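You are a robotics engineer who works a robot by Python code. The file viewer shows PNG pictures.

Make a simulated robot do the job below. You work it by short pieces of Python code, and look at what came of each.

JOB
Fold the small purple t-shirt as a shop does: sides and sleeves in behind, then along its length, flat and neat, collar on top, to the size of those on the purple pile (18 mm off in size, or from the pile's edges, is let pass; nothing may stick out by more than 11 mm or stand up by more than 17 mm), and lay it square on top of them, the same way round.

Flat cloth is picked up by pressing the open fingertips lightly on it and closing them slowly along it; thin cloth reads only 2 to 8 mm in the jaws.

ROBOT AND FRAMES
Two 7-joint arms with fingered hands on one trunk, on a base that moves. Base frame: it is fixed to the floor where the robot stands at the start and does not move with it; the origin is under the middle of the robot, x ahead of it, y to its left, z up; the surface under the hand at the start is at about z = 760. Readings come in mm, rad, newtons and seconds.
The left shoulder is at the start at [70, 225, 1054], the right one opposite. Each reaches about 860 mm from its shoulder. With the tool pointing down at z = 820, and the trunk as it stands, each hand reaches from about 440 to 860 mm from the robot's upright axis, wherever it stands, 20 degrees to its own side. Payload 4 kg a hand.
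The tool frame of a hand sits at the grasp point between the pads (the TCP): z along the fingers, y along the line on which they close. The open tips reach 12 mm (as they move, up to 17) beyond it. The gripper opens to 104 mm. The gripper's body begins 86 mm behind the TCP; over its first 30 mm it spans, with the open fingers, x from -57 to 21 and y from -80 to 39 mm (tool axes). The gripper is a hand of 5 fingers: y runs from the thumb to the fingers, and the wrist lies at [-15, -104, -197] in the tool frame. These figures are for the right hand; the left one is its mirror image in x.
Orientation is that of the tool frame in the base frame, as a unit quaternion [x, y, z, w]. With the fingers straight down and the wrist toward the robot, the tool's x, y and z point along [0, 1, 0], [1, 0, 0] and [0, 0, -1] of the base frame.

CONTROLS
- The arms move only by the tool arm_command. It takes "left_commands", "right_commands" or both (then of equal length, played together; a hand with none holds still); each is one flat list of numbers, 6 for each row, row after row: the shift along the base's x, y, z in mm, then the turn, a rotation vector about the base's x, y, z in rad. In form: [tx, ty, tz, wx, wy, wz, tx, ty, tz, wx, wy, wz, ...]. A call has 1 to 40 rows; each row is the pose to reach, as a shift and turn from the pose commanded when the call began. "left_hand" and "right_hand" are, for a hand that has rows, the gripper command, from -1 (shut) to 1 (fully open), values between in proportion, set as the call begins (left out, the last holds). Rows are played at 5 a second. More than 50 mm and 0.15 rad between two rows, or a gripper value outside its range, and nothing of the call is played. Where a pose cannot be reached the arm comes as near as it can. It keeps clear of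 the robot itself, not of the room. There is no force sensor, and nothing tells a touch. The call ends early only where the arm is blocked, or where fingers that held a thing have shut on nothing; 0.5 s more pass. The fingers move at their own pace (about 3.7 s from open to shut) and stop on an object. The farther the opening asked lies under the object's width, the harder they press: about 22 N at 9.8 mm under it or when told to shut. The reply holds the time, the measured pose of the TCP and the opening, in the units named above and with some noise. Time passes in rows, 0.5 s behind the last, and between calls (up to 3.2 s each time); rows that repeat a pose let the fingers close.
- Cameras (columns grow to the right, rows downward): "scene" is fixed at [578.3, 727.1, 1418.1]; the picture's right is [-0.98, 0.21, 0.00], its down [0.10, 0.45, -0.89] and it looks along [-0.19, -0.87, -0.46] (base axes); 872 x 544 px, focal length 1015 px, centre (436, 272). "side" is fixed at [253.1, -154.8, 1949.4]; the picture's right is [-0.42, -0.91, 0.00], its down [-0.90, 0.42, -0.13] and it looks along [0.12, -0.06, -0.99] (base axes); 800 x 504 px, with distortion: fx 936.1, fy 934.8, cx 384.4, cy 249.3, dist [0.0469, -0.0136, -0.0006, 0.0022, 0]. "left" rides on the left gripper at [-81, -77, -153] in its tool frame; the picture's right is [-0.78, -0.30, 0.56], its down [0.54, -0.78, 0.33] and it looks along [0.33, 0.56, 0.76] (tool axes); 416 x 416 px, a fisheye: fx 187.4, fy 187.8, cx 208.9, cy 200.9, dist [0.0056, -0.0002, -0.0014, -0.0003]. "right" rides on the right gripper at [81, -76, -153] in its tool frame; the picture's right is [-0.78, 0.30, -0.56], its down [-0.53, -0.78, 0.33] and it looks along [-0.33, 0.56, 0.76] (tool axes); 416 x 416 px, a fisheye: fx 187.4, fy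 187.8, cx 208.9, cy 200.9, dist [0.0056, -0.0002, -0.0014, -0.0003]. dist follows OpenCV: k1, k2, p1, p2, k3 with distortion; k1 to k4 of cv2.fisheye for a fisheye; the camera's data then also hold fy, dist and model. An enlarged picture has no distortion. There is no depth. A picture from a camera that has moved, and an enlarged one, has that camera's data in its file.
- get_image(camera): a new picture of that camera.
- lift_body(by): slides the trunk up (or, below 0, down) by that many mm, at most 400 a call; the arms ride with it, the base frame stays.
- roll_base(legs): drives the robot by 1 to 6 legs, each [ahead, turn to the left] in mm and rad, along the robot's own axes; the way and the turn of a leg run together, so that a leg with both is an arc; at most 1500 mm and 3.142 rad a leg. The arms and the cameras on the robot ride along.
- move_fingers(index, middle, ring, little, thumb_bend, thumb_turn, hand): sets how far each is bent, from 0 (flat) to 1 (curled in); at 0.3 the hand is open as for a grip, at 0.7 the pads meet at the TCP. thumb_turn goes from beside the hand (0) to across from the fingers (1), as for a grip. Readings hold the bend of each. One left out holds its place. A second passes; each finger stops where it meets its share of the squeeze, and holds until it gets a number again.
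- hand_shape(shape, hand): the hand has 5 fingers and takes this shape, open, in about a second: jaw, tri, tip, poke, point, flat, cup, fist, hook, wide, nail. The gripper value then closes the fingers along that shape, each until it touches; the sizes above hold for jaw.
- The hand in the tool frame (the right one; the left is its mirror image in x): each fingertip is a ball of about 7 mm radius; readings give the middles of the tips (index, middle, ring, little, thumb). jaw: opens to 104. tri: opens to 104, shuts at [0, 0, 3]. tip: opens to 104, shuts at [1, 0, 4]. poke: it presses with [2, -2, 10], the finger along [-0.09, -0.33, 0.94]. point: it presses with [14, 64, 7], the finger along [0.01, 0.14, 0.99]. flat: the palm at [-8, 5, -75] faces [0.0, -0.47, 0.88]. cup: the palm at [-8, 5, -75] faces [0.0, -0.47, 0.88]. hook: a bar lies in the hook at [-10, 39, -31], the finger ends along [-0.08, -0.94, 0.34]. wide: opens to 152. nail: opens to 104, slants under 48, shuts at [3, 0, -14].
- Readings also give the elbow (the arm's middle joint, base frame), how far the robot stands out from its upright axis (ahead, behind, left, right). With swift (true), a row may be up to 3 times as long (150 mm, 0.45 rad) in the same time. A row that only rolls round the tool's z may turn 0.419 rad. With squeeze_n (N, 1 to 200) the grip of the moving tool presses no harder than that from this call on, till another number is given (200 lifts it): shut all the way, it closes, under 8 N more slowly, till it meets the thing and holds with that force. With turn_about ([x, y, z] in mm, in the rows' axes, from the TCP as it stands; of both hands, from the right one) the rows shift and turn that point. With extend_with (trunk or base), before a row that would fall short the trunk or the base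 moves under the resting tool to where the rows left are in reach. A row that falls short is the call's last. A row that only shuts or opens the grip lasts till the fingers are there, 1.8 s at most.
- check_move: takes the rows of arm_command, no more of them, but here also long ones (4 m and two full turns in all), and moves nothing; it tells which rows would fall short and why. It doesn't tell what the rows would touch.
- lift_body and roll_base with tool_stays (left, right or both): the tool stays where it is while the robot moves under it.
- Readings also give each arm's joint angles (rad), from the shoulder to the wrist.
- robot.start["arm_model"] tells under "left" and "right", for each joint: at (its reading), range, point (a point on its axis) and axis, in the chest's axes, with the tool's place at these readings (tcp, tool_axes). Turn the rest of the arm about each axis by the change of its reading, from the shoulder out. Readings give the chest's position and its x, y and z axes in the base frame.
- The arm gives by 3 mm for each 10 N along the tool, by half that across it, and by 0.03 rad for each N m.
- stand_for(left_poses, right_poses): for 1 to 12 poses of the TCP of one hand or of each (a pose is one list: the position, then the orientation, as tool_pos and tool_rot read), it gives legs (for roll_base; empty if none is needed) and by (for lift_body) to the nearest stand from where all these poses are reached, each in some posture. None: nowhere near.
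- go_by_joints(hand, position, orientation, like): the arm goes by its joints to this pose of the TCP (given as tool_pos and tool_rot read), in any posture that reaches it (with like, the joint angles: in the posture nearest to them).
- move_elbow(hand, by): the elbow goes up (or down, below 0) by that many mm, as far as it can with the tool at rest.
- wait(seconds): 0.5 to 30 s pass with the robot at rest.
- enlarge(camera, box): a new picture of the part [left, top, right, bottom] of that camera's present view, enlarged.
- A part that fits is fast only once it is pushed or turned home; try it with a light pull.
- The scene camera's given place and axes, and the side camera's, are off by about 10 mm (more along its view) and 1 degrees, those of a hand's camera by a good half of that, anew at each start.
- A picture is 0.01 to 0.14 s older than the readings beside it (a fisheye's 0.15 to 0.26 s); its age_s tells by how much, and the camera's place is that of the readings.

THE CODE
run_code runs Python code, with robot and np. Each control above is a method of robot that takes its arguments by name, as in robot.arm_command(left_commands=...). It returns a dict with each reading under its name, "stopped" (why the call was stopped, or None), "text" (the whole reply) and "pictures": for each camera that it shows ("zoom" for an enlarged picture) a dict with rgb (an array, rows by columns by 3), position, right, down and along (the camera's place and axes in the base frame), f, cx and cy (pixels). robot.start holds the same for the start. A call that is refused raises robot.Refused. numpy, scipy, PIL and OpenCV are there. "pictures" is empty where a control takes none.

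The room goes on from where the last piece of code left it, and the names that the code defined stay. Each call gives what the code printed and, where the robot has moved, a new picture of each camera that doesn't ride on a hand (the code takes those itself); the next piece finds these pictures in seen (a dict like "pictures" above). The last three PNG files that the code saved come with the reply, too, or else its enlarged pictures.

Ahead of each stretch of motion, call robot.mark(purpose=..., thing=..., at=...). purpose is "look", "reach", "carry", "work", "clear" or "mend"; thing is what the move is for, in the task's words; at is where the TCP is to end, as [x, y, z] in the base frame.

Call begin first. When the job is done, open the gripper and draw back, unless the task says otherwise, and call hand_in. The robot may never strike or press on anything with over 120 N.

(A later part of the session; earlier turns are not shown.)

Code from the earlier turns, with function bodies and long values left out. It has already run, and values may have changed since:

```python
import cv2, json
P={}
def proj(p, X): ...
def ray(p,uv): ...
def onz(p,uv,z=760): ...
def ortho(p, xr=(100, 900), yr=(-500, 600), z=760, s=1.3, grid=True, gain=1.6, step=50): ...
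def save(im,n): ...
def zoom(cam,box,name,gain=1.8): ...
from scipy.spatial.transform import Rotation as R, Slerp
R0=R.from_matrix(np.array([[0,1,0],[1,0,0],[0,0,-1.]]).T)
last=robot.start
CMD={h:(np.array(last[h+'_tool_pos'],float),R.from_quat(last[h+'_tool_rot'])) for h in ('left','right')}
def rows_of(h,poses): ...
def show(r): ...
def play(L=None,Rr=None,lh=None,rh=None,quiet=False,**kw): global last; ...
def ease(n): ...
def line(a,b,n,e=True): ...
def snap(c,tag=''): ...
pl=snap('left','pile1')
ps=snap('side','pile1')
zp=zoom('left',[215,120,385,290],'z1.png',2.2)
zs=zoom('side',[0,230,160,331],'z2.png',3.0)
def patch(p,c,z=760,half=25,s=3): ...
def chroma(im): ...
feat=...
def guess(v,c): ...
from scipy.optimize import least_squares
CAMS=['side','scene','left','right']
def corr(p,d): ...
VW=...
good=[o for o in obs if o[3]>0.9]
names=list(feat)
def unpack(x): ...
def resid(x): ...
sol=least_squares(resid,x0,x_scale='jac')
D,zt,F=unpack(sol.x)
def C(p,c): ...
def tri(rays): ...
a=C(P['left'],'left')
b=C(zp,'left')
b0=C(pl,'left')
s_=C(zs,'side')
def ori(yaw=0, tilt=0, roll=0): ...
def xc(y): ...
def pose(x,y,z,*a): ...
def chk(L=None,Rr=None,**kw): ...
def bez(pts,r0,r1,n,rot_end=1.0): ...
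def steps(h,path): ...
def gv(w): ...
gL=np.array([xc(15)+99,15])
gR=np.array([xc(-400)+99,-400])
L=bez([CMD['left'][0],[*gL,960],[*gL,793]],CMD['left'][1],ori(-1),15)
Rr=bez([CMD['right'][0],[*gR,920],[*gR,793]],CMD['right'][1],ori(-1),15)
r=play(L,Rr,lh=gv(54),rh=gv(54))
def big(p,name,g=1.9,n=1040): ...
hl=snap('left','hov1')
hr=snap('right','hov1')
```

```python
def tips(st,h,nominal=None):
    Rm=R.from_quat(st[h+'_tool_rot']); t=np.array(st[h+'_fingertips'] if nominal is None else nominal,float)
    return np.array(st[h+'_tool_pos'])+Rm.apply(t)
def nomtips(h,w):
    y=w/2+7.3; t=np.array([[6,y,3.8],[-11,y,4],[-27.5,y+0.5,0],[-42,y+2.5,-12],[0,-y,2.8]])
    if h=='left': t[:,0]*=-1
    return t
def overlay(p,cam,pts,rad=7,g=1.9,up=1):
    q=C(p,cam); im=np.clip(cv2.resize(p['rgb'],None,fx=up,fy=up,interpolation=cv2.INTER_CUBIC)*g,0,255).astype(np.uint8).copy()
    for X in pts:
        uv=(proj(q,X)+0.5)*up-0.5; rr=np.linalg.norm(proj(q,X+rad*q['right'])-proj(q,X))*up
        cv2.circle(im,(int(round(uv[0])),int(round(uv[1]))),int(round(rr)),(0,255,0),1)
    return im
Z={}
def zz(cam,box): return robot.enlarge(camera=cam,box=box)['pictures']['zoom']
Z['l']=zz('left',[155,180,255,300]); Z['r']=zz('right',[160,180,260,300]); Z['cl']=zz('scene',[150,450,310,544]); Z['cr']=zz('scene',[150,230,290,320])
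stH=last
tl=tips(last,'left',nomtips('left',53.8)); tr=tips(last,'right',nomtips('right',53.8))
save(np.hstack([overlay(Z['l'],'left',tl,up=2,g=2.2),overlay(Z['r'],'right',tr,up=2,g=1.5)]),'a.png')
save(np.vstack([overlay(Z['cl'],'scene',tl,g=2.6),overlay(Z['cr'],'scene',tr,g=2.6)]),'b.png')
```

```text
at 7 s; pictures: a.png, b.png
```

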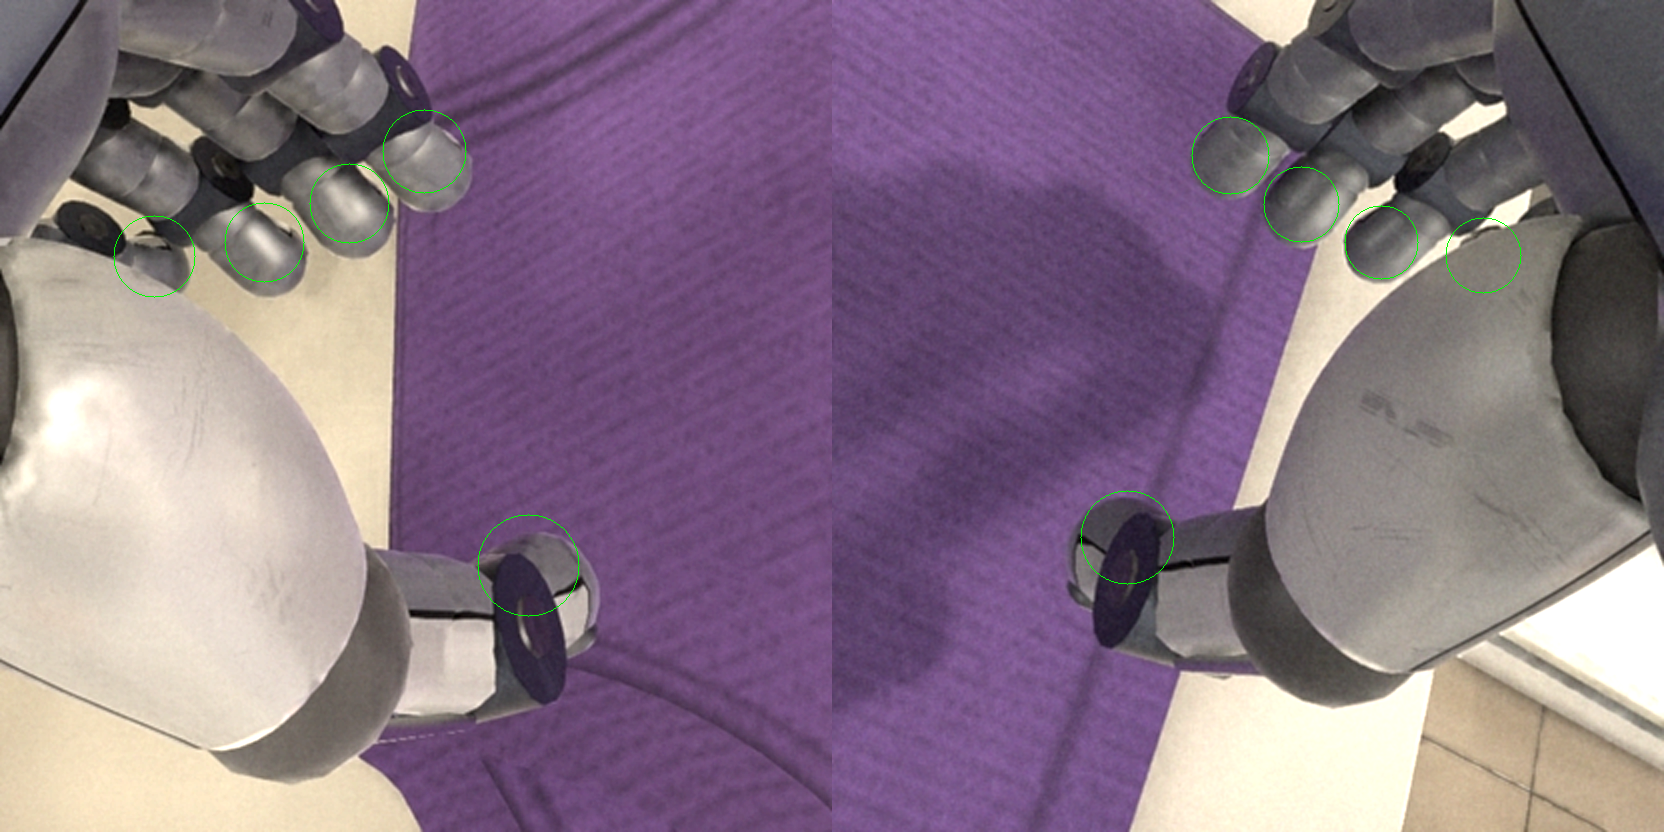

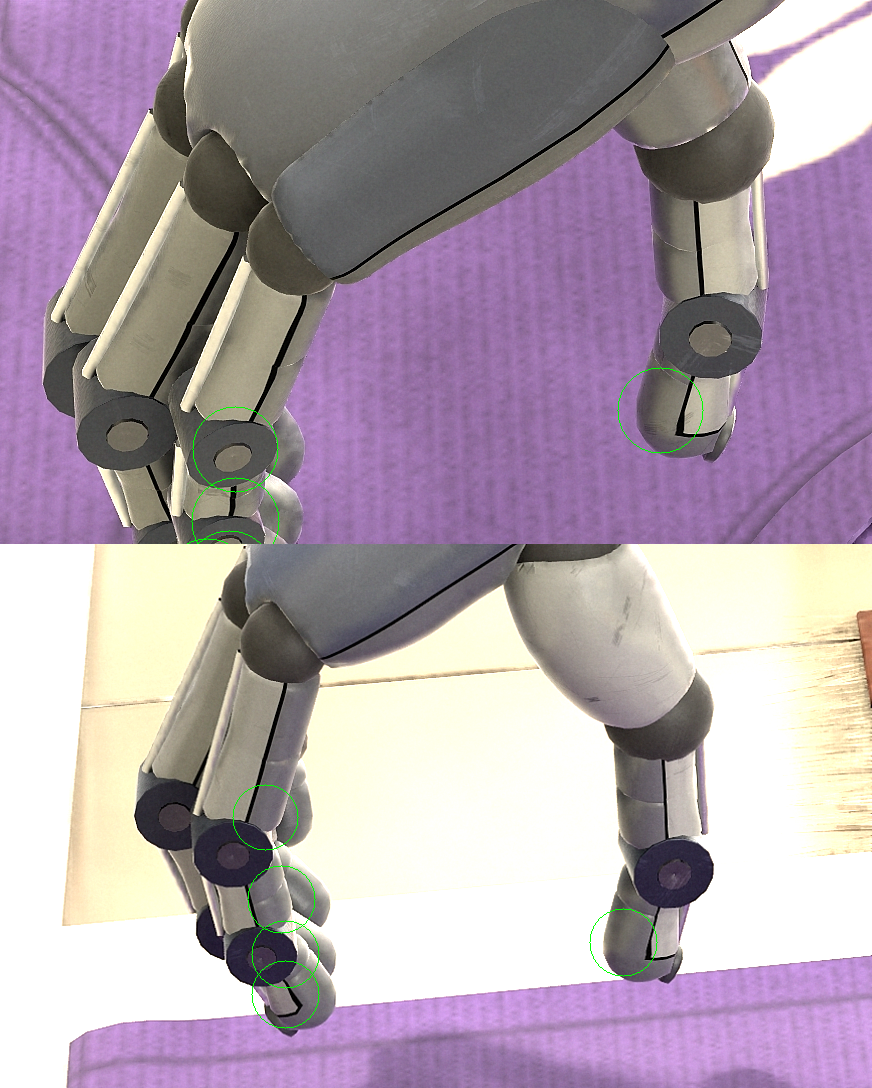

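```python
def dn(u,v,off=0): return np.array([(u-off+0.5)/2-0.5,(v+0.5)/2-0.5])
EXTRA=[('left',Z['l'],tl[0],dn(432,171),2),('left',Z['l'],tl[1],dn(353,218),2),('left',Z['l'],tl[2],dn(267,256),2),('left',Z['l'],tl[4],dn(548,583),3),
('right',Z['r'],tr[0],dn(1231,158,832),2),('right',Z['r'],tr[1],dn(1303,209,832),2),('right',Z['r'],tr[2],dn(1382,245,832),2),('right',Z['r'],tr[4],dn(1120,545,832),3),
('scene',Z['cl'],tl[4],np.array([678,415]),6),('scene',Z['cr'],tr[0],np.array([302,453]),5),('scene',Z['cr'],tr[4],np.array([637,404]),5)]
VW['hl']=('left',hl); VW['hr']=('right',hr)
refc=C(ps,'side')
for v,ns in (('hl',['leaf0','leafF1','leafN1','leafF2','slFa','slFb','pitF','colN']),('hr',['slFb','pitF'])):
    pc_=C(VW[v][1],VW[v][0])
    for n in ns:
        c=onz(refc,proj(ps,[*feat[n],760]),zt)[:2]
        T=patch(refc,c,zt,half=14); I=patch(pc_,c,zt,half=26)
        res=cv2.matchTemplate(chroma(I),cv2.GaussianBlur(chroma(T),(0,0),1.0),cv2.TM_CCOEFF_NORMED); _,mx,_,loc=cv2.minMaxLoc(res)
        q=c-np.array([loc[1]-36,loc[0]-36])/3; print(v,n,np.round(q-c,1),round(mx,2))
        if mx>0.9: good.append((v,n,proj(pc_,[*q,zt]),mx))
SIG={'side':0.4,'scene':0.6,'left':0.25,'right':0.25,'left1':0.4,'hl':0.5,'hr':0.5}
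def resid(x):
    D,z,F=unpack(x); r=[]
    Cc={v:corr(p,D[c]) for v,(c,p) in VW.items()}
    for v,n,uv,_ in good:
        f=F[names.index(n)]; r+=list((proj(Cc[v],[f[0],f[1],z+f[2]])-uv)/SIG[v])
    for c,p,X,uv,s in EXTRA: r+=list((proj(corr(p,D[c]),X)-uv)/s)
    for c in CAMS:
        sp,sr=(np.array([7,7,12]),0.012) if c in('side','scene') else (np.array([4,4,7]),0.007)
        r+=list(D[c][:3]/sp)+list(D[c][3:]/sr)
    r.append((z-762)/8)
    for n,f in zip(names,F): r.append(f[2]/(4 if n.startswith('sl') or n.startswith('col') else 0.7))
    return np.array(r)
sol=least_squares(resid,sol.x,x_scale='jac'); D,zt,F=unpack(sol.x)
cov=np.linalg.inv(sol.jac.T@sol.jac); sd=np.sqrt(np.diag(cov))
np.set_printoptions(suppress=True)
print('cost',sol.cost,len(sol.fun),'z',zt,sd[24])
for c in CAMS: print(c,np.round(D[c][:3],1),np.round(np.degrees(D[c][3:]),2))
for i,n in enumerate(names): print(n,np.round(F[i],1),np.round(sd[25+3*i:28+3*i],1))
```

```text
hl leaf0 [ 0.  -1.3] 1.0
hl leafF1 [ 0.  -1.3] 1.0
hl leafN1 [ 0. -1.] 0.93
hl leafF2 [-0.3 -1.3] 1.0
hl slFa [-1.  -3.3] 0.99
hl slFb [ 1.3 -1.3] 0.98
hl pitF [-2.   0.7] 0.98
hl colN [ 1.7 -2.3] 0.99
hr slFb [-2.3 -4. ] 0.98
hr pitF [-2.3 -3.3] 0.96
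cost 45.5917383709309 202 z 764.9239117244599 0.6990406269642059
side [ 0.2  2.  -9.1] [ 0.48 -0.04 -0.  ]
scene [-5.5  4.5 -2.2] [-0.87  0.45  0.13]
left [-2.7  0.7 12.3] [-0.03  0.19 -0.07]
right [ 5.6  1.5 -5.4] [0.02 0.39 0.15]
leaf0 [508.7 -46.9   0.2] [0.5 0.5 0.5]
leafF1 [555.2 -70.1   0.2] [0.5 0.4 0.5]
leafN1 [461.2 -68.    0.1] [0.5 0.5 0.5]
leafF2 [ 568.3 -112.4    0.2] [0.5 0.5 0.5]
leafN2 [ 444.8 -108.4    0.2] [0.5 0.5 0.5]
textF [ 555.8 -155.7    0.2] [0.5 0.5 0.5]
textN [ 452.3 -152.6    0.2] [0.5 0.5 0.5]
slFa [789.  -56.   -2.1] [0.7 0.6 0.7]
slFb [ 726.1 -152.8   -0.3] [0.6 0.5 0.7]
pitF [ 686.9 -138.    -0.9] [0.6 0.5 0.5]
hemF [ 680.4 -429.2    0. ] [1.  0.9 0.7]
slNa [228.4 -41.1   0. ] [0.8 0.9 4. ]
slNb [ 288.1 -141.2    0.8] [0.6 0.6 0.9]
pitN [ 324.1 -129.    -0.4] [0.6 0.6 0.6]
hemN [ 317.6 -420.5    0.3] [0.7 0.8 0.6]
colN [453.9  73.7  -2.5] [0.6 0.7 1. ]
colF [570.9  72.   -3.2] [0.6 0.6 1. ]
at 7 s; pictures: none, as the robot has not moved
```

```python
def xc(y): return 509.8+0.0265*y
gL=np.array([xc(15)+99,15]); gR=np.array([xc(-400)+99,-400])
L=line(CMD['left'],pose(*gL,774,-1.5),4); Rr=line(CMD['right'],pose(*gR,774,-1.5),4)
r=play(L,Rr)
for h in('left','right'): print(r[h+'_fingertips'],r[h+'_bend'])
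def tipz(name='a.png'):
    a=zz('left',[150,170,280,300]); b=zz('right',[140,170,270,300])
    up=lambda p,g: np.clip(cv2.resize(p['rgb'],None,fx=2,fy=2,interpolation=cv2.INTER_CUBIC)*g,0,255).astype(np.uint8)
    save(np.hstack([up(a,2.2),up(b,1.5)]),name); return a,b
tipz();
```

```text
left pos [608.8  14.7 773.8] err [-0.4 -0.3 -0.2] [ 0.003 -0.     0.001] w 53.8 q [1.332, 0.337, -1.518, 1.557, 0.73, -1.325, 1.281] elb [379.0, 315.0, 980.1]
right pos [ 598.2 -399.9  773.4] err [ 0.   0.1 -0.6] [-0.001  0.001  0.004] w 53.8 q [-0.963, 2.283, 0.316, 1.616, 1.311, -0.307, 0.991] elb [262.0, -471.0, 1164.0]
stopped None clock 8.6 chest [0.0, 0.0, 1059.1]
[[-6.3, 33.2, 5.0], [11.3, 34.7, 3.3], [27.5, 34.3, 0.1], [41.2, 37.1, -12.1], [0.3, -34.2, 3.6]] [0.49, 0.49, 0.49, 0.49, 0.49, 1.0]
[[5.9, 34.7, 3.6], [-10.6, 34.0, 4.5], [-26.7, 34.6, 0.1], [-42.5, 36.3, -12.1], [-0.4, -34.5, 2.4]] [0.49, 0.49, 0.49, 0.49, 0.49, 1.0]
at 9 s; pictures: scene, side, a.png
```

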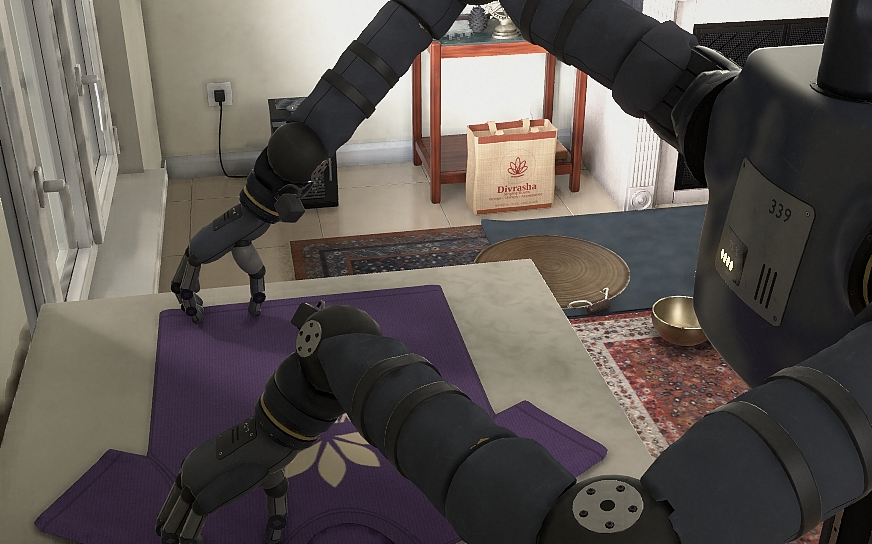

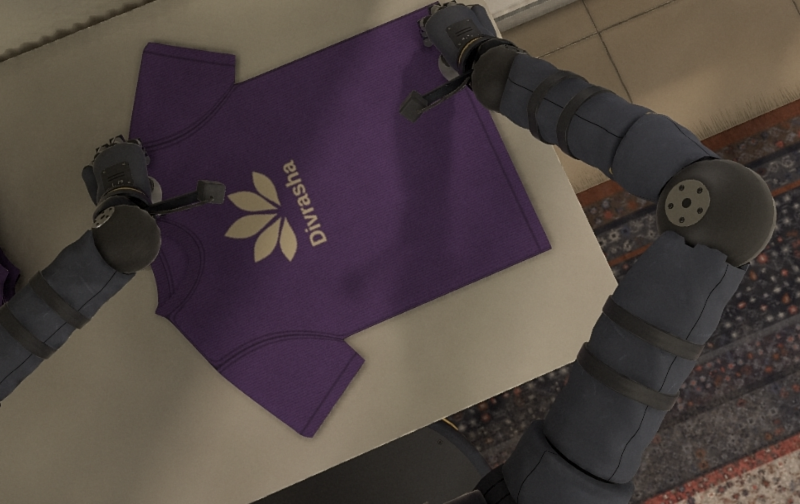

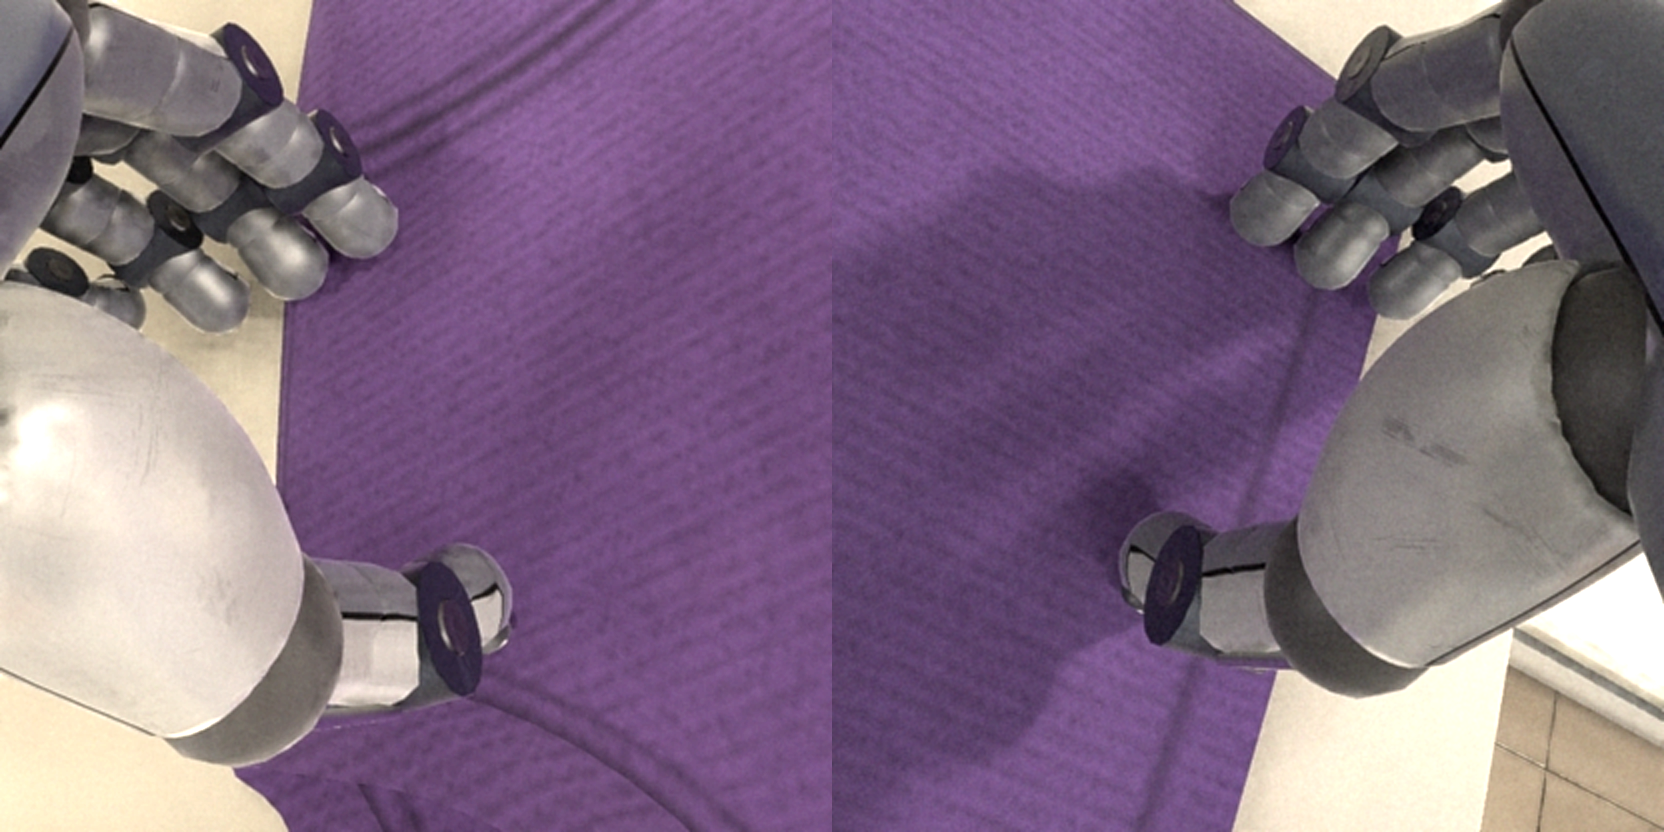

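```python
r=play([pose(*gL,771,-1.5)],[pose(*gR,771,-1.5)])
for h in('left','right'): print(r[h+'_fingertips'],r[h+'_bend'])
r=play([CMD['left']]*11,[CMD['right']]*11,lh=-1,rh=-1)
for h in('left','right'): print(r[h+'_fingertips'],r[h+'_bend'])
tipz();
```

```text
left pos [608.5  14.8 773.5] err [-0.7 -0.2  2.5] [ 0.001 -0.004  0.004] w 53.8 q [1.33, 0.337, -1.518, 1.557, 0.726, -1.323, 1.283] elb [379.0, 315.0, 979.0]
right pos [ 598.4 -399.9  772.8] err [0.2 0.1 1.8] [-0.001 -0.001  0.004] w 53.8 q [-0.97, 2.283, 0.319, 1.613, 1.3, -0.305, 1.0] elb [263.0, -471.0, 1163.0]
stopped None clock 9.1 chest [-0.8, 0.2, 1059.2]
[[-6.3, 33.2, 5.0], [11.3, 34.7, 3.3], [27.5, 34.3, 0.1], [41.2, 37.1, -12.1], [0.3, -34.2, 3.6]] [0.49, 0.49, 0.49, 0.49, 0.49, 1.0]
[[5.9, 34.7, 3.6], [-10.6, 34.0, 4.5], [-26.7, 34.6, 0.1], [-42.5, 36.3, -12.1], [-0.4, -34.5, 2.4]] [0.49, 0.49, 0.49, 0.49, 0.49, 1.0]
left pos [608.4  14.3 773.8] err [-0.8 -0.7  2.8] [ 0.001 -0.001  0.004] w 0.0 q [1.33, 0.337, -1.518, 1.555, 0.728, -1.323, 1.281] elb [379.0, 315.0, 979.0]
right pos [ 598.4 -399.8  773.5] err [0.2 0.2 2.5] [-0.001 -0.001  0.001] w 0.0 q [-0.967, 2.285, 0.318, 1.613, 1.306, -0.305, 0.997] elb [262.0, -470.0, 1164.0]
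stopped None clock 13.7 chest [-1.0, 0.2, 1059.1]
[[-6.2, 4.1, 4.4], [12.3, 1.7, 3.7], [26.9, 0.3, 1.3], [42.7, 2.0, -11.8], [0.9, -11.4, 4.0]] [0.69, 0.71, 0.72, 0.72, 0.69, 1.0]
[[6.8, 3.9, 4.2], [-12.1, 2.8, 3.4], [-27.4, -1.2, 0.0], [-43.3, 2.3, -12.4], [0.7, -10.1, 3.7]] [0.69, 0.71, 0.72, 0.72, 0.7, 1.0]
at 14 s; pictures: scene, side, a.png
```

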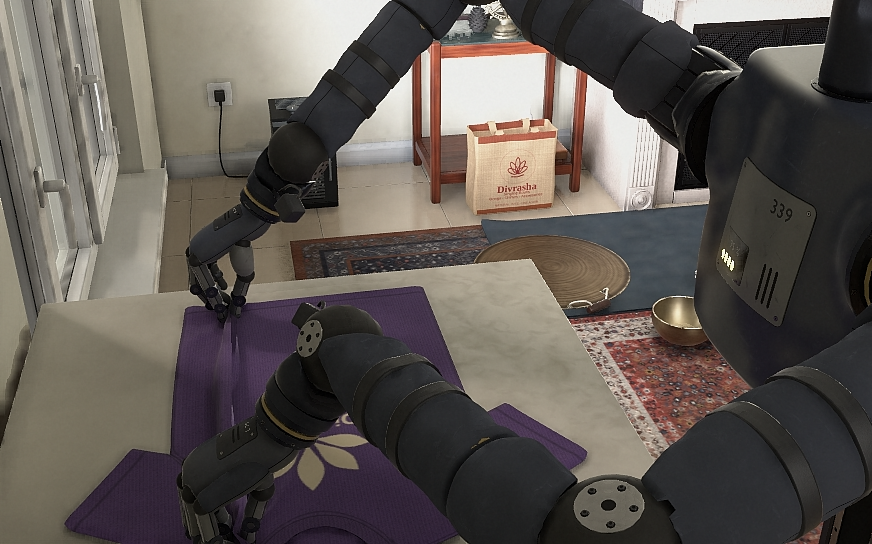

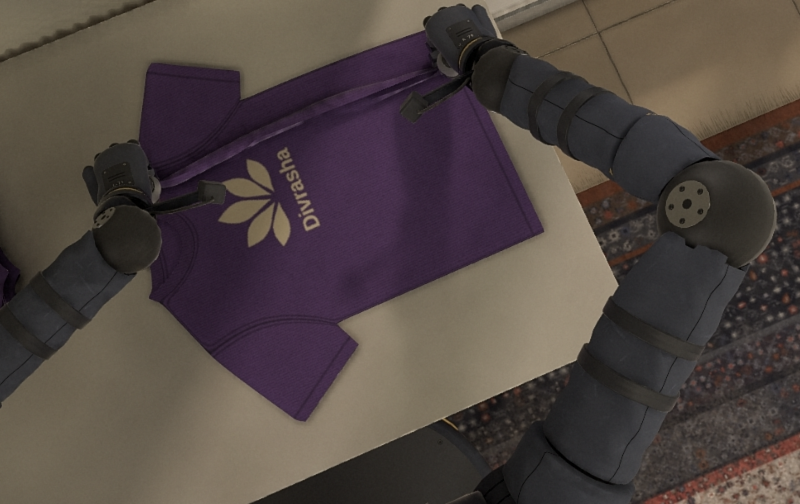

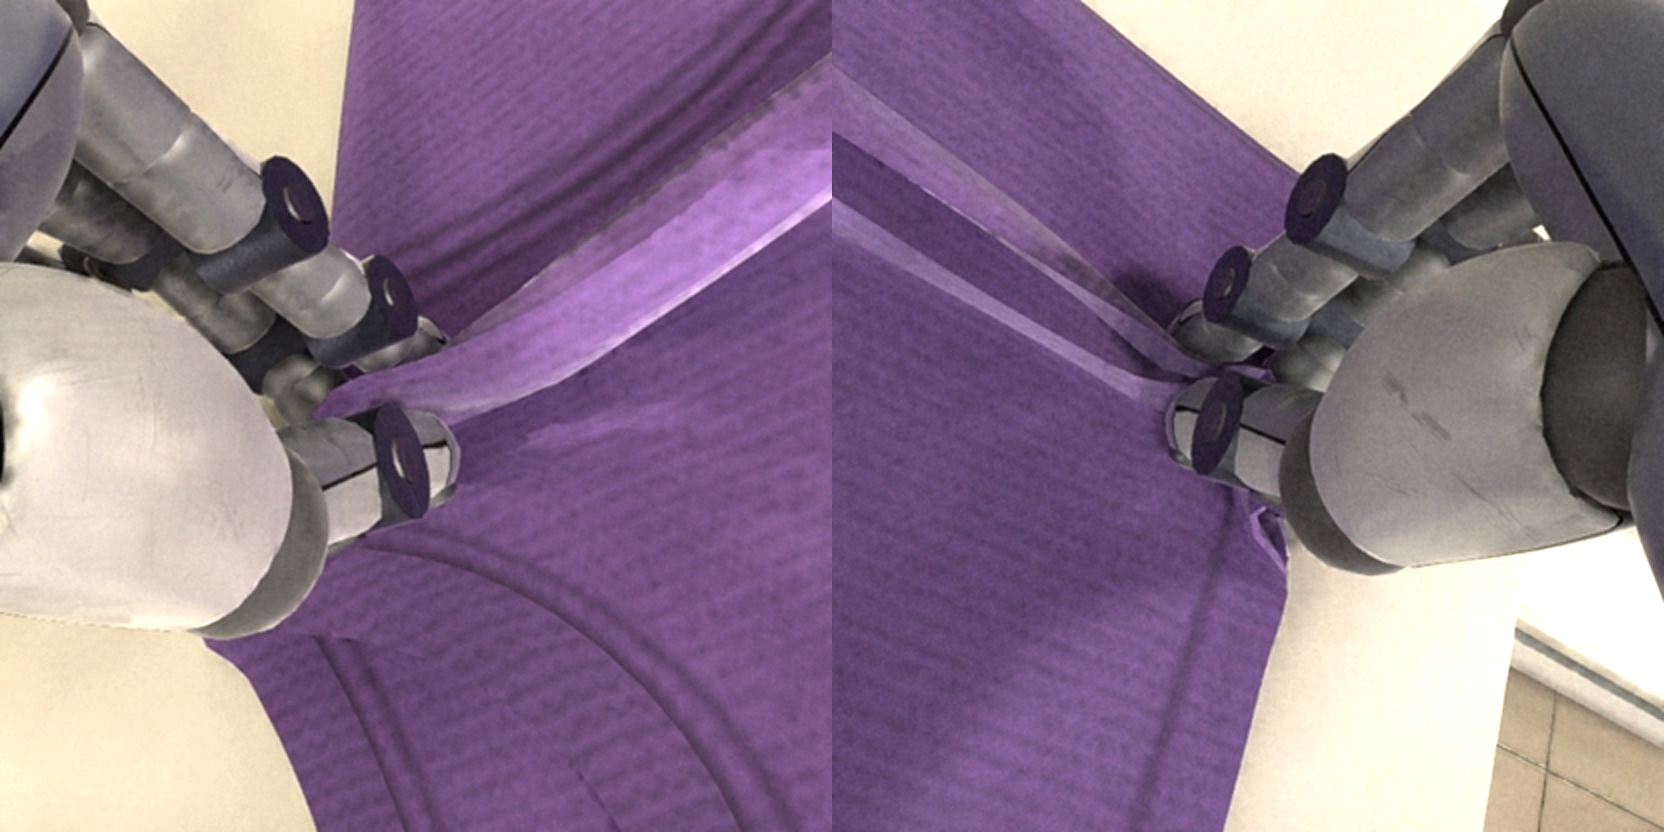

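```python
sep=np.linalg.norm(gL-gR); print(sep)
robot.mark(purpose='work',thing='purple t-shirt: lift by the far fold line and lay it face down with that side folded in',at=[400,15,790])
def pair(xm,z,tilt,yaw=-1.5,ym=-192.5,s=None):
    s=sep if s is None else s
    d=np.array([-np.sin(np.radians(yaw)),np.cos(np.radians(yaw))])*s/2
    return pose(xm+d[0],ym+d[1],z,yaw,tilt),pose(xm-d[0],ym-d[1],z,yaw,tilt)
a,b=pair(640,880,9,-1.2)
L=bez([CMD['left'][0],CMD['left'][0]+[0,0,50],a[0]],CMD['left'][1],a[1],7); Rr=bez([CMD['right'][0],CMD['right'][0]+[0,0,50],b[0]],CMD['right'][1],b[1],7)
r=play(L,Rr)
for h in('left','right'): print(r[h+'_fingertips'],r[h+'_bend'])
tipz();
```

```text
415.1456913015598
left pos [644.3  14.4 879.6] err [-0.  -0.6 -0.4] [ 0.002 -0.001 -0.002] w 0.0 q [1.494, 0.342, -1.47, 1.574, 0.74, -1.363, 1.255] elb [387.0, 317.0, 1031.0]
right pos [ 635.5 -399.4  879.1] err [-0.2  0.6 -0.9] [0.006 0.003 0.002] w 0.0 q [-0.759, 2.272, 0.325, 1.62, 1.431, -0.342, 0.867] elb [234.0, -473.0, 1199.0]
stopped None clock 15.6 chest [0.2, -0.1, 1058.8]
[[-6.7, 3.9, 4.5], [12.3, 1.7, 3.7], [26.9, 0.3, 1.3], [42.7, 2.0, -11.8], [0.9, -11.4, 4.0]] [0.68, 0.71, 0.72, 0.72, 0.69, 1.0]
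[[7.4, 3.9, 5.1], [-11.8, 2.0, 4.4], [-27.4, -1.2, 0.0], [-43.3, 2.3, -12.4], [0.7, -10.1, 3.7]] [0.68, 0.71, 0.72, 0.72, 0.7, 1.0]
at 16 s; pictures: scene, side, a.png
```

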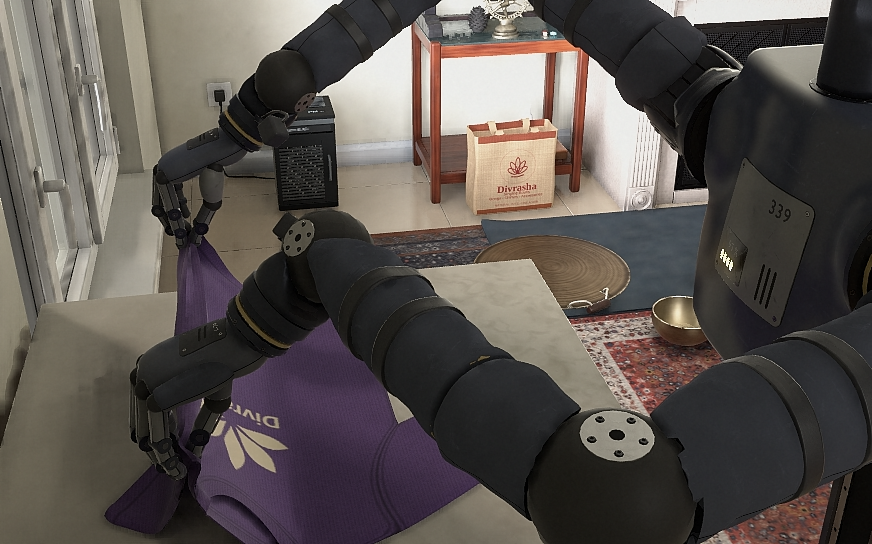

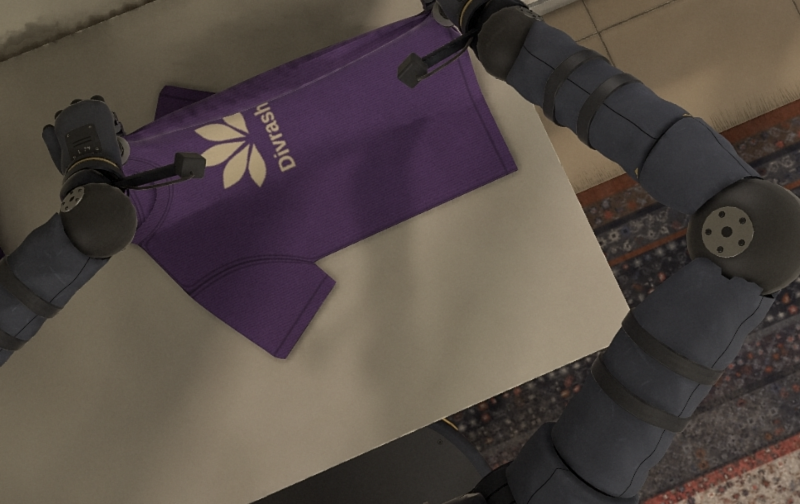

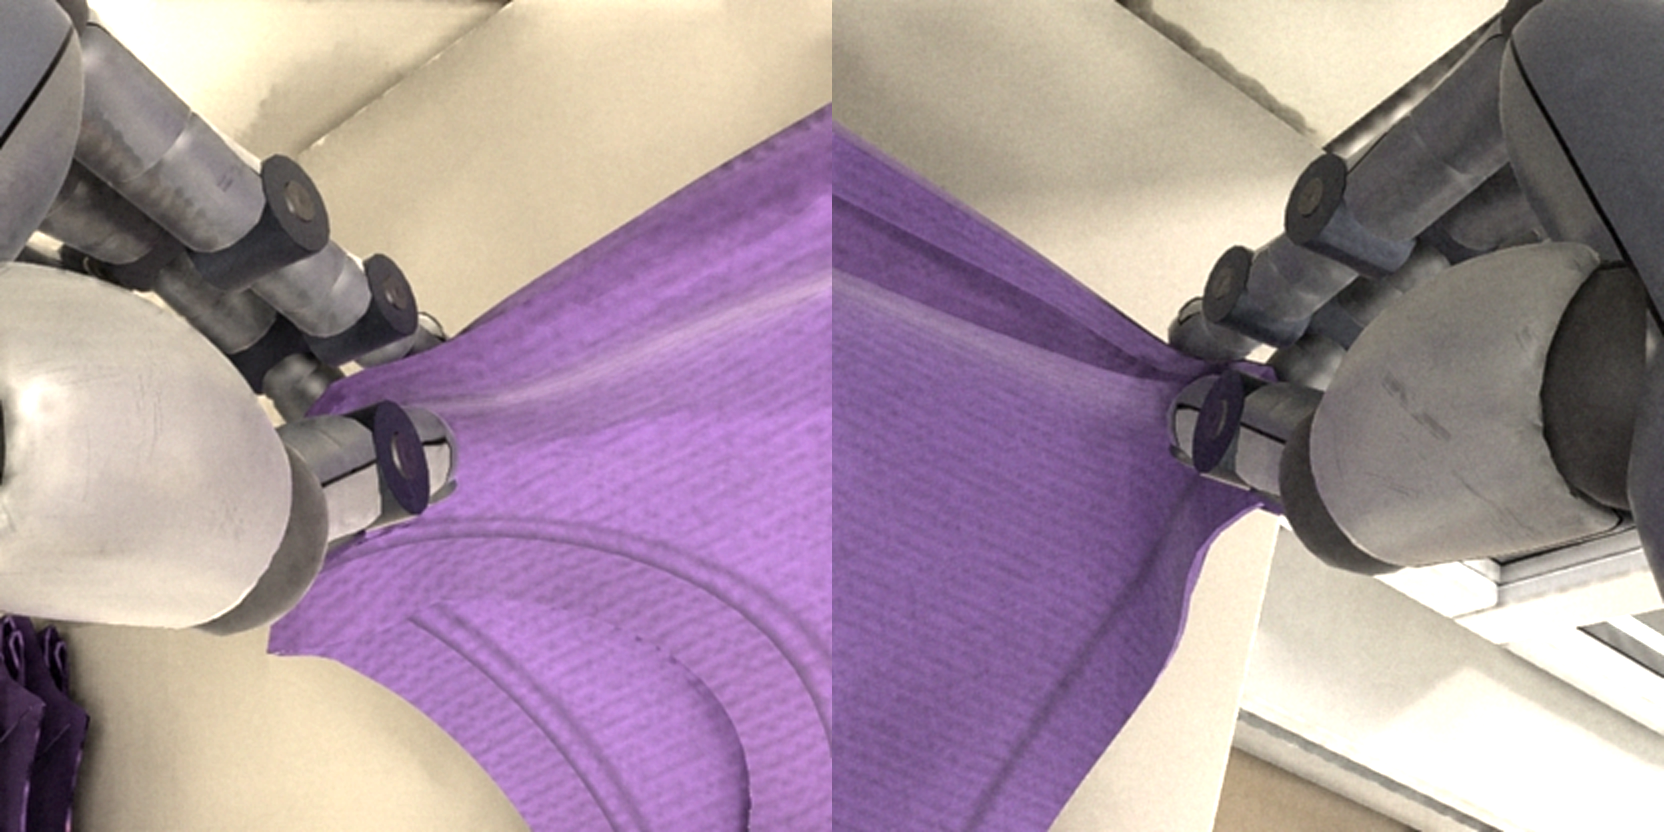

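```python
a,b=pair(775,1160,30,0)
L=bez([CMD['left'][0],[a[0][0]-25,15,1010],a[0]],CMD['left'][1],a[1],16); Rr=bez([CMD['right'][0],[b[0][0]-28,-400,1010],b[0]],CMD['right'][1],b[1],16)
print(steps('left',L))
r=play(L,Rr)
hl=snap('left','hang1'); hr=snap('right','hang1')
save(np.hstack([np.clip(cv2.resize(p['rgb'],(832,832),interpolation=cv2.INTER_CUBIC)*g,0,255).astype(np.uint8) for p,g in((hl,1.9),(hr,1.4))]),'a.png')
```

```text
(np.float64(25.0), 0.029)
left pos [ 775.1   13.5 1159.4] err [ 0.1 -1.6 -0.6] [-0.001  0.001 -0.003] w 0.0 q [1.859, 0.084, -1.312, 0.899, 0.764, -1.157, 0.871] elb [385.0, 234.0, 1153.0]
right pos [ 775.4 -400.  1159. ] err [ 0.4  0.1 -1. ] [0.003 0.003 0.001] w 0.0 q [-0.869, 2.457, 0.855, 0.913, 1.986, -0.562, 0.145] elb [281.0, -422.0, 1215.0]
stopped None clock 19.7 chest [0.2, -0.2, 1058.8]
at 20 s; pictures: scene, side, a.png
```

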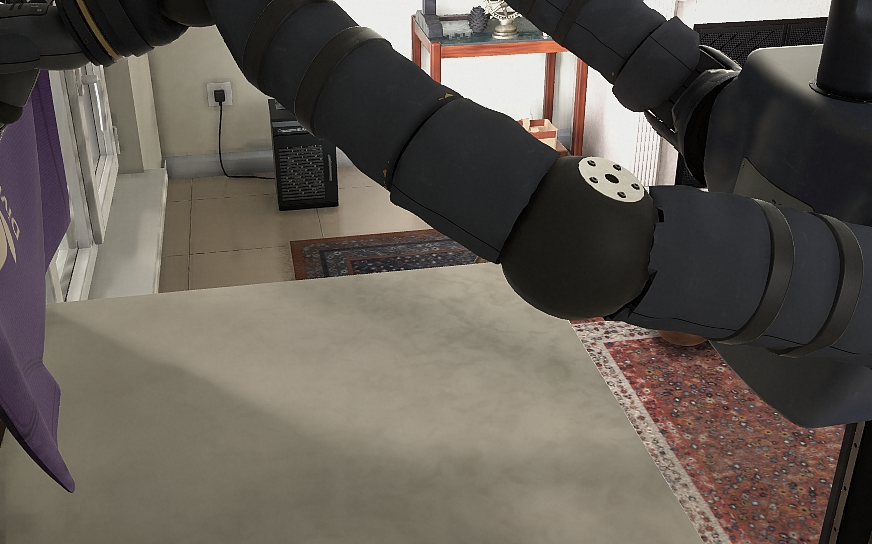

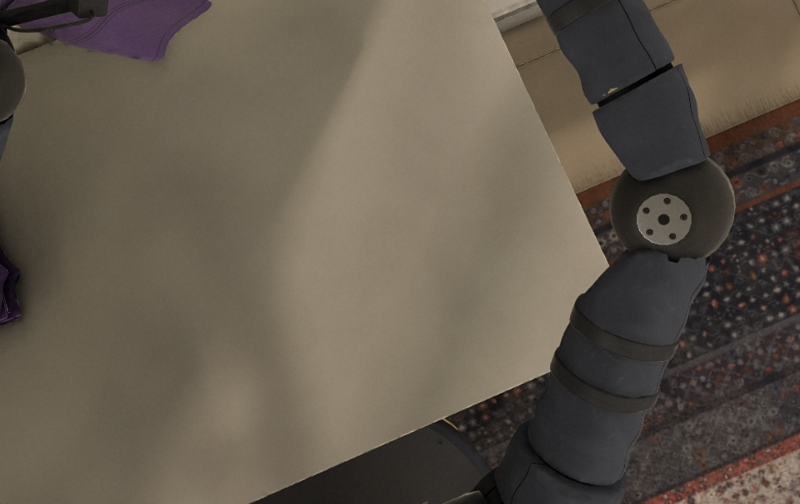

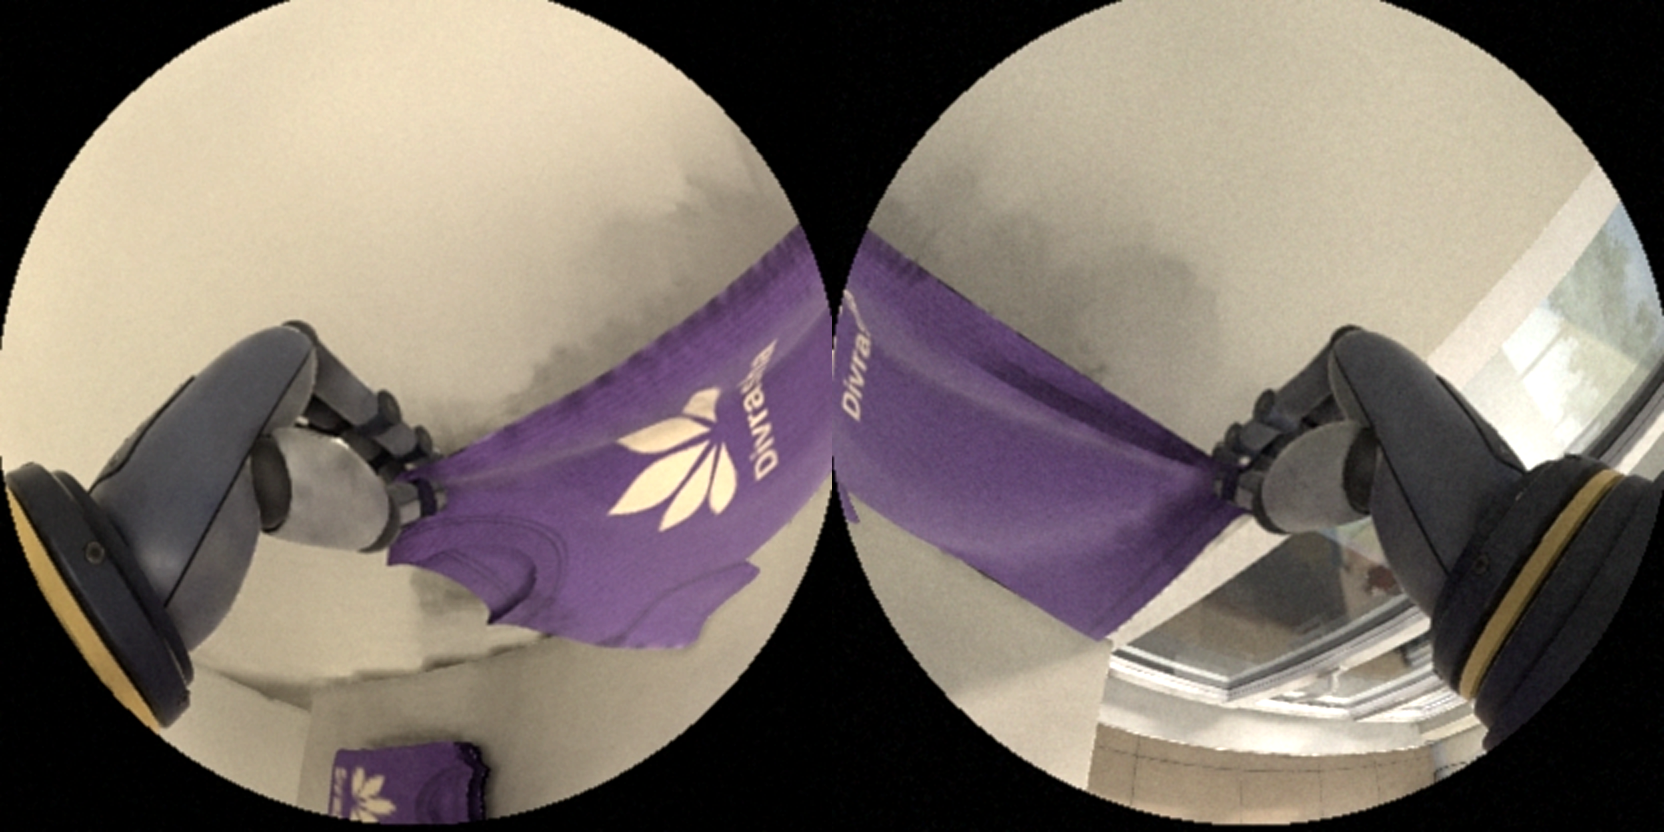

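```python
s1=snap('side','hang1'); c1=snap('scene','hang1')
zc=zz('scene',[0,330,272,500]); zs_=zz('side',[40,0,240,126])
save(np.vstack([np.clip(zc['rgb']*1.8,0,255).astype(np.uint8),np.clip(cv2.resize(zs_['rgb'],(872,549))*1.8,0,255).astype(np.uint8)]),'b.png')
def T2(*a): return tri([(C(p,c)['position'],ray(C(p,c),uv)) for p,c,uv in a])
print(T2((c1,'scene',(72,492)),(s1,'side',(162,59))))
print(T2((c1,'scene',(60,390)),(s1,'side',(211,4))))
print(T2((hl,'left',(695/2,646/2)),(s1,'side',(162,59))))
print(T2((hl,'left',(758/2,567/2)),(s1,'side',(211,4))))
```

```text
(array([751.23058782, -65.74415623, 786.58195284]), [0.4, 0.4])
(array([ 763.00786863, -152.92572029,  845.41677191]), [2.4, 2.4])
(array([736.94399258, -66.35138046, 817.24936694]), [1.8, 1.8])
(array([ 765.96419139, -153.76549114,  847.2240712 ]), [1.2, 1.2])
at 21 s; pictures: b.png
```

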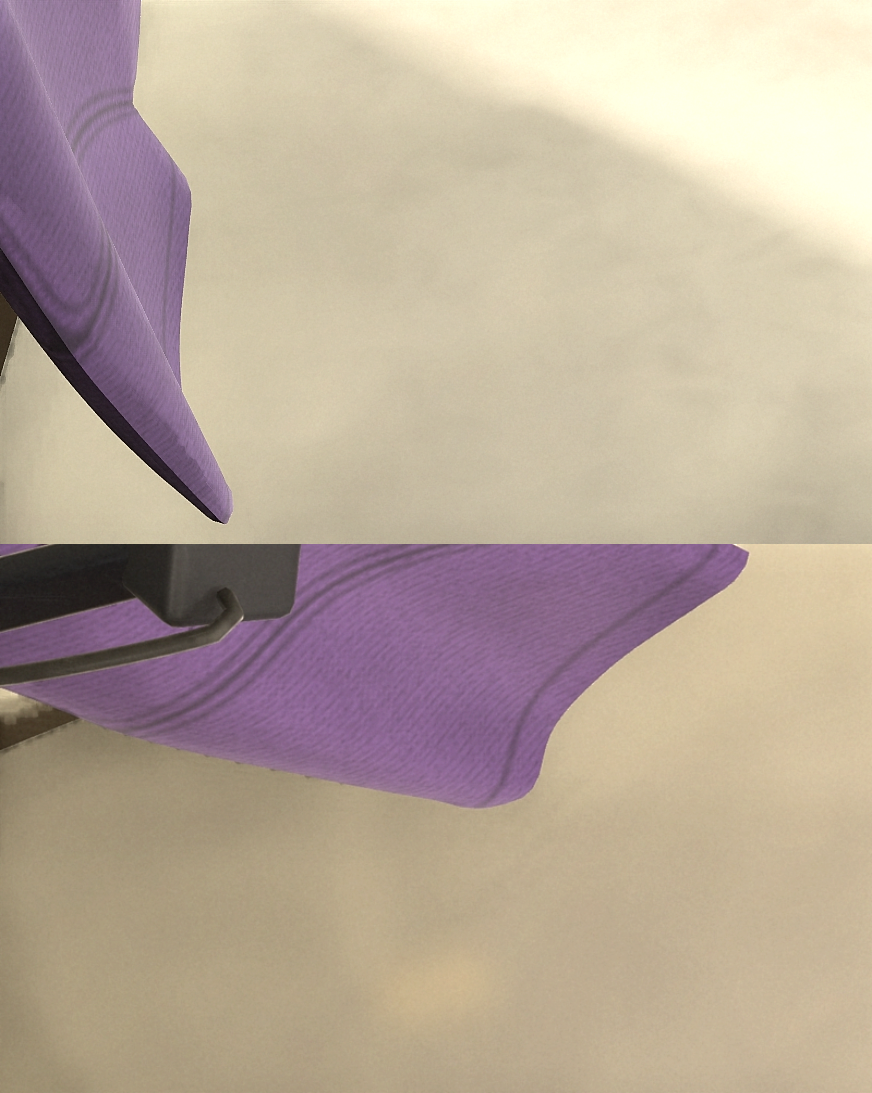

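```python
from scipy.interpolate import PchipInterpolator
def through(keys,n,e=True):
    # keys: rows of numbers, first columns metric; resampled by path length
    K=np.array(keys,float); return K
def curve(keys,n,nd=2,e=ease):
    K=np.array(keys,float); s=np.r_[0,np.cumsum(np.linalg.norm(np.diff(K[:,:nd],axis=0),axis=1))]; s/=s[-1]
    return PchipInterpolator(s,K)(e(n))
full=curve([[775,1160,30],[752,1140,30],[690,1102,29],[630,1055,28],[500,925,26],[400,815,24],[368,782,24]],20)
chk([pair(*k,0)[0] for k in full],[pair(*k,0)[1] for k in full])
K=curve([[775,1160,30],[752,1140,30],[690,1102,29],[660,1080,28.5]],5)
r=play([pair(*k,0)[0] for k in K],[pair(*k,0)[1] for k in K])
hl=snap('left','lay1'); hr=snap('right','lay1')
def both(hl,hr,name='a.png'): save(np.hstack([np.clip(cv2.resize(p['rgb'],(832,832),interpolation=cv2.INTER_CUBIC)*g,0,255).astype(np.uint8) for p,g in((hl,1.9),(hr,1.4))]),name)
both(hl,hr)
```

```text
every row is in reach
left fingertips at the last pose, as now bent (base frame): [[373.0, 8.0, 778.0], [371.0, 27.0, 778.0], [368.0, 42.0, 780.0], [365.0, 58.0, 793.0], [359.0, 15.0, 773.0]]
right fingertips at the last pose, as now bent (base frame): [[373.0, -392.0, 778.0], [371.0, -412.0, 778.0], [367.0, -427.0, 781.0], [365.0, -443.0, 793.0], [361.0, -399.0, 775.0]]
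left pos [ 659.7   14.8 1079. ] err [-0.3 -0.3 -1. ] [ 0.003 -0.003 -0.002] w 0.0 q [1.752, 0.337, -1.365, 1.621, 0.665, -1.461, 1.234] elb [382.0, 316.0, 1116.0]
right pos [ 660.2 -400.1 1078.5] err [ 0.2 -0.  -1.5] [ 0.001 -0.001  0.003] w 0.0 q [-0.435, 2.217, 0.387, 1.627, 1.421, -0.384, 0.805] elb [173.0, -484.0, 1232.0]
stopped None clock 22.0 chest [0.2, -0.3, 1059.0]
at 23 s; pictures: scene, side, a.png
```

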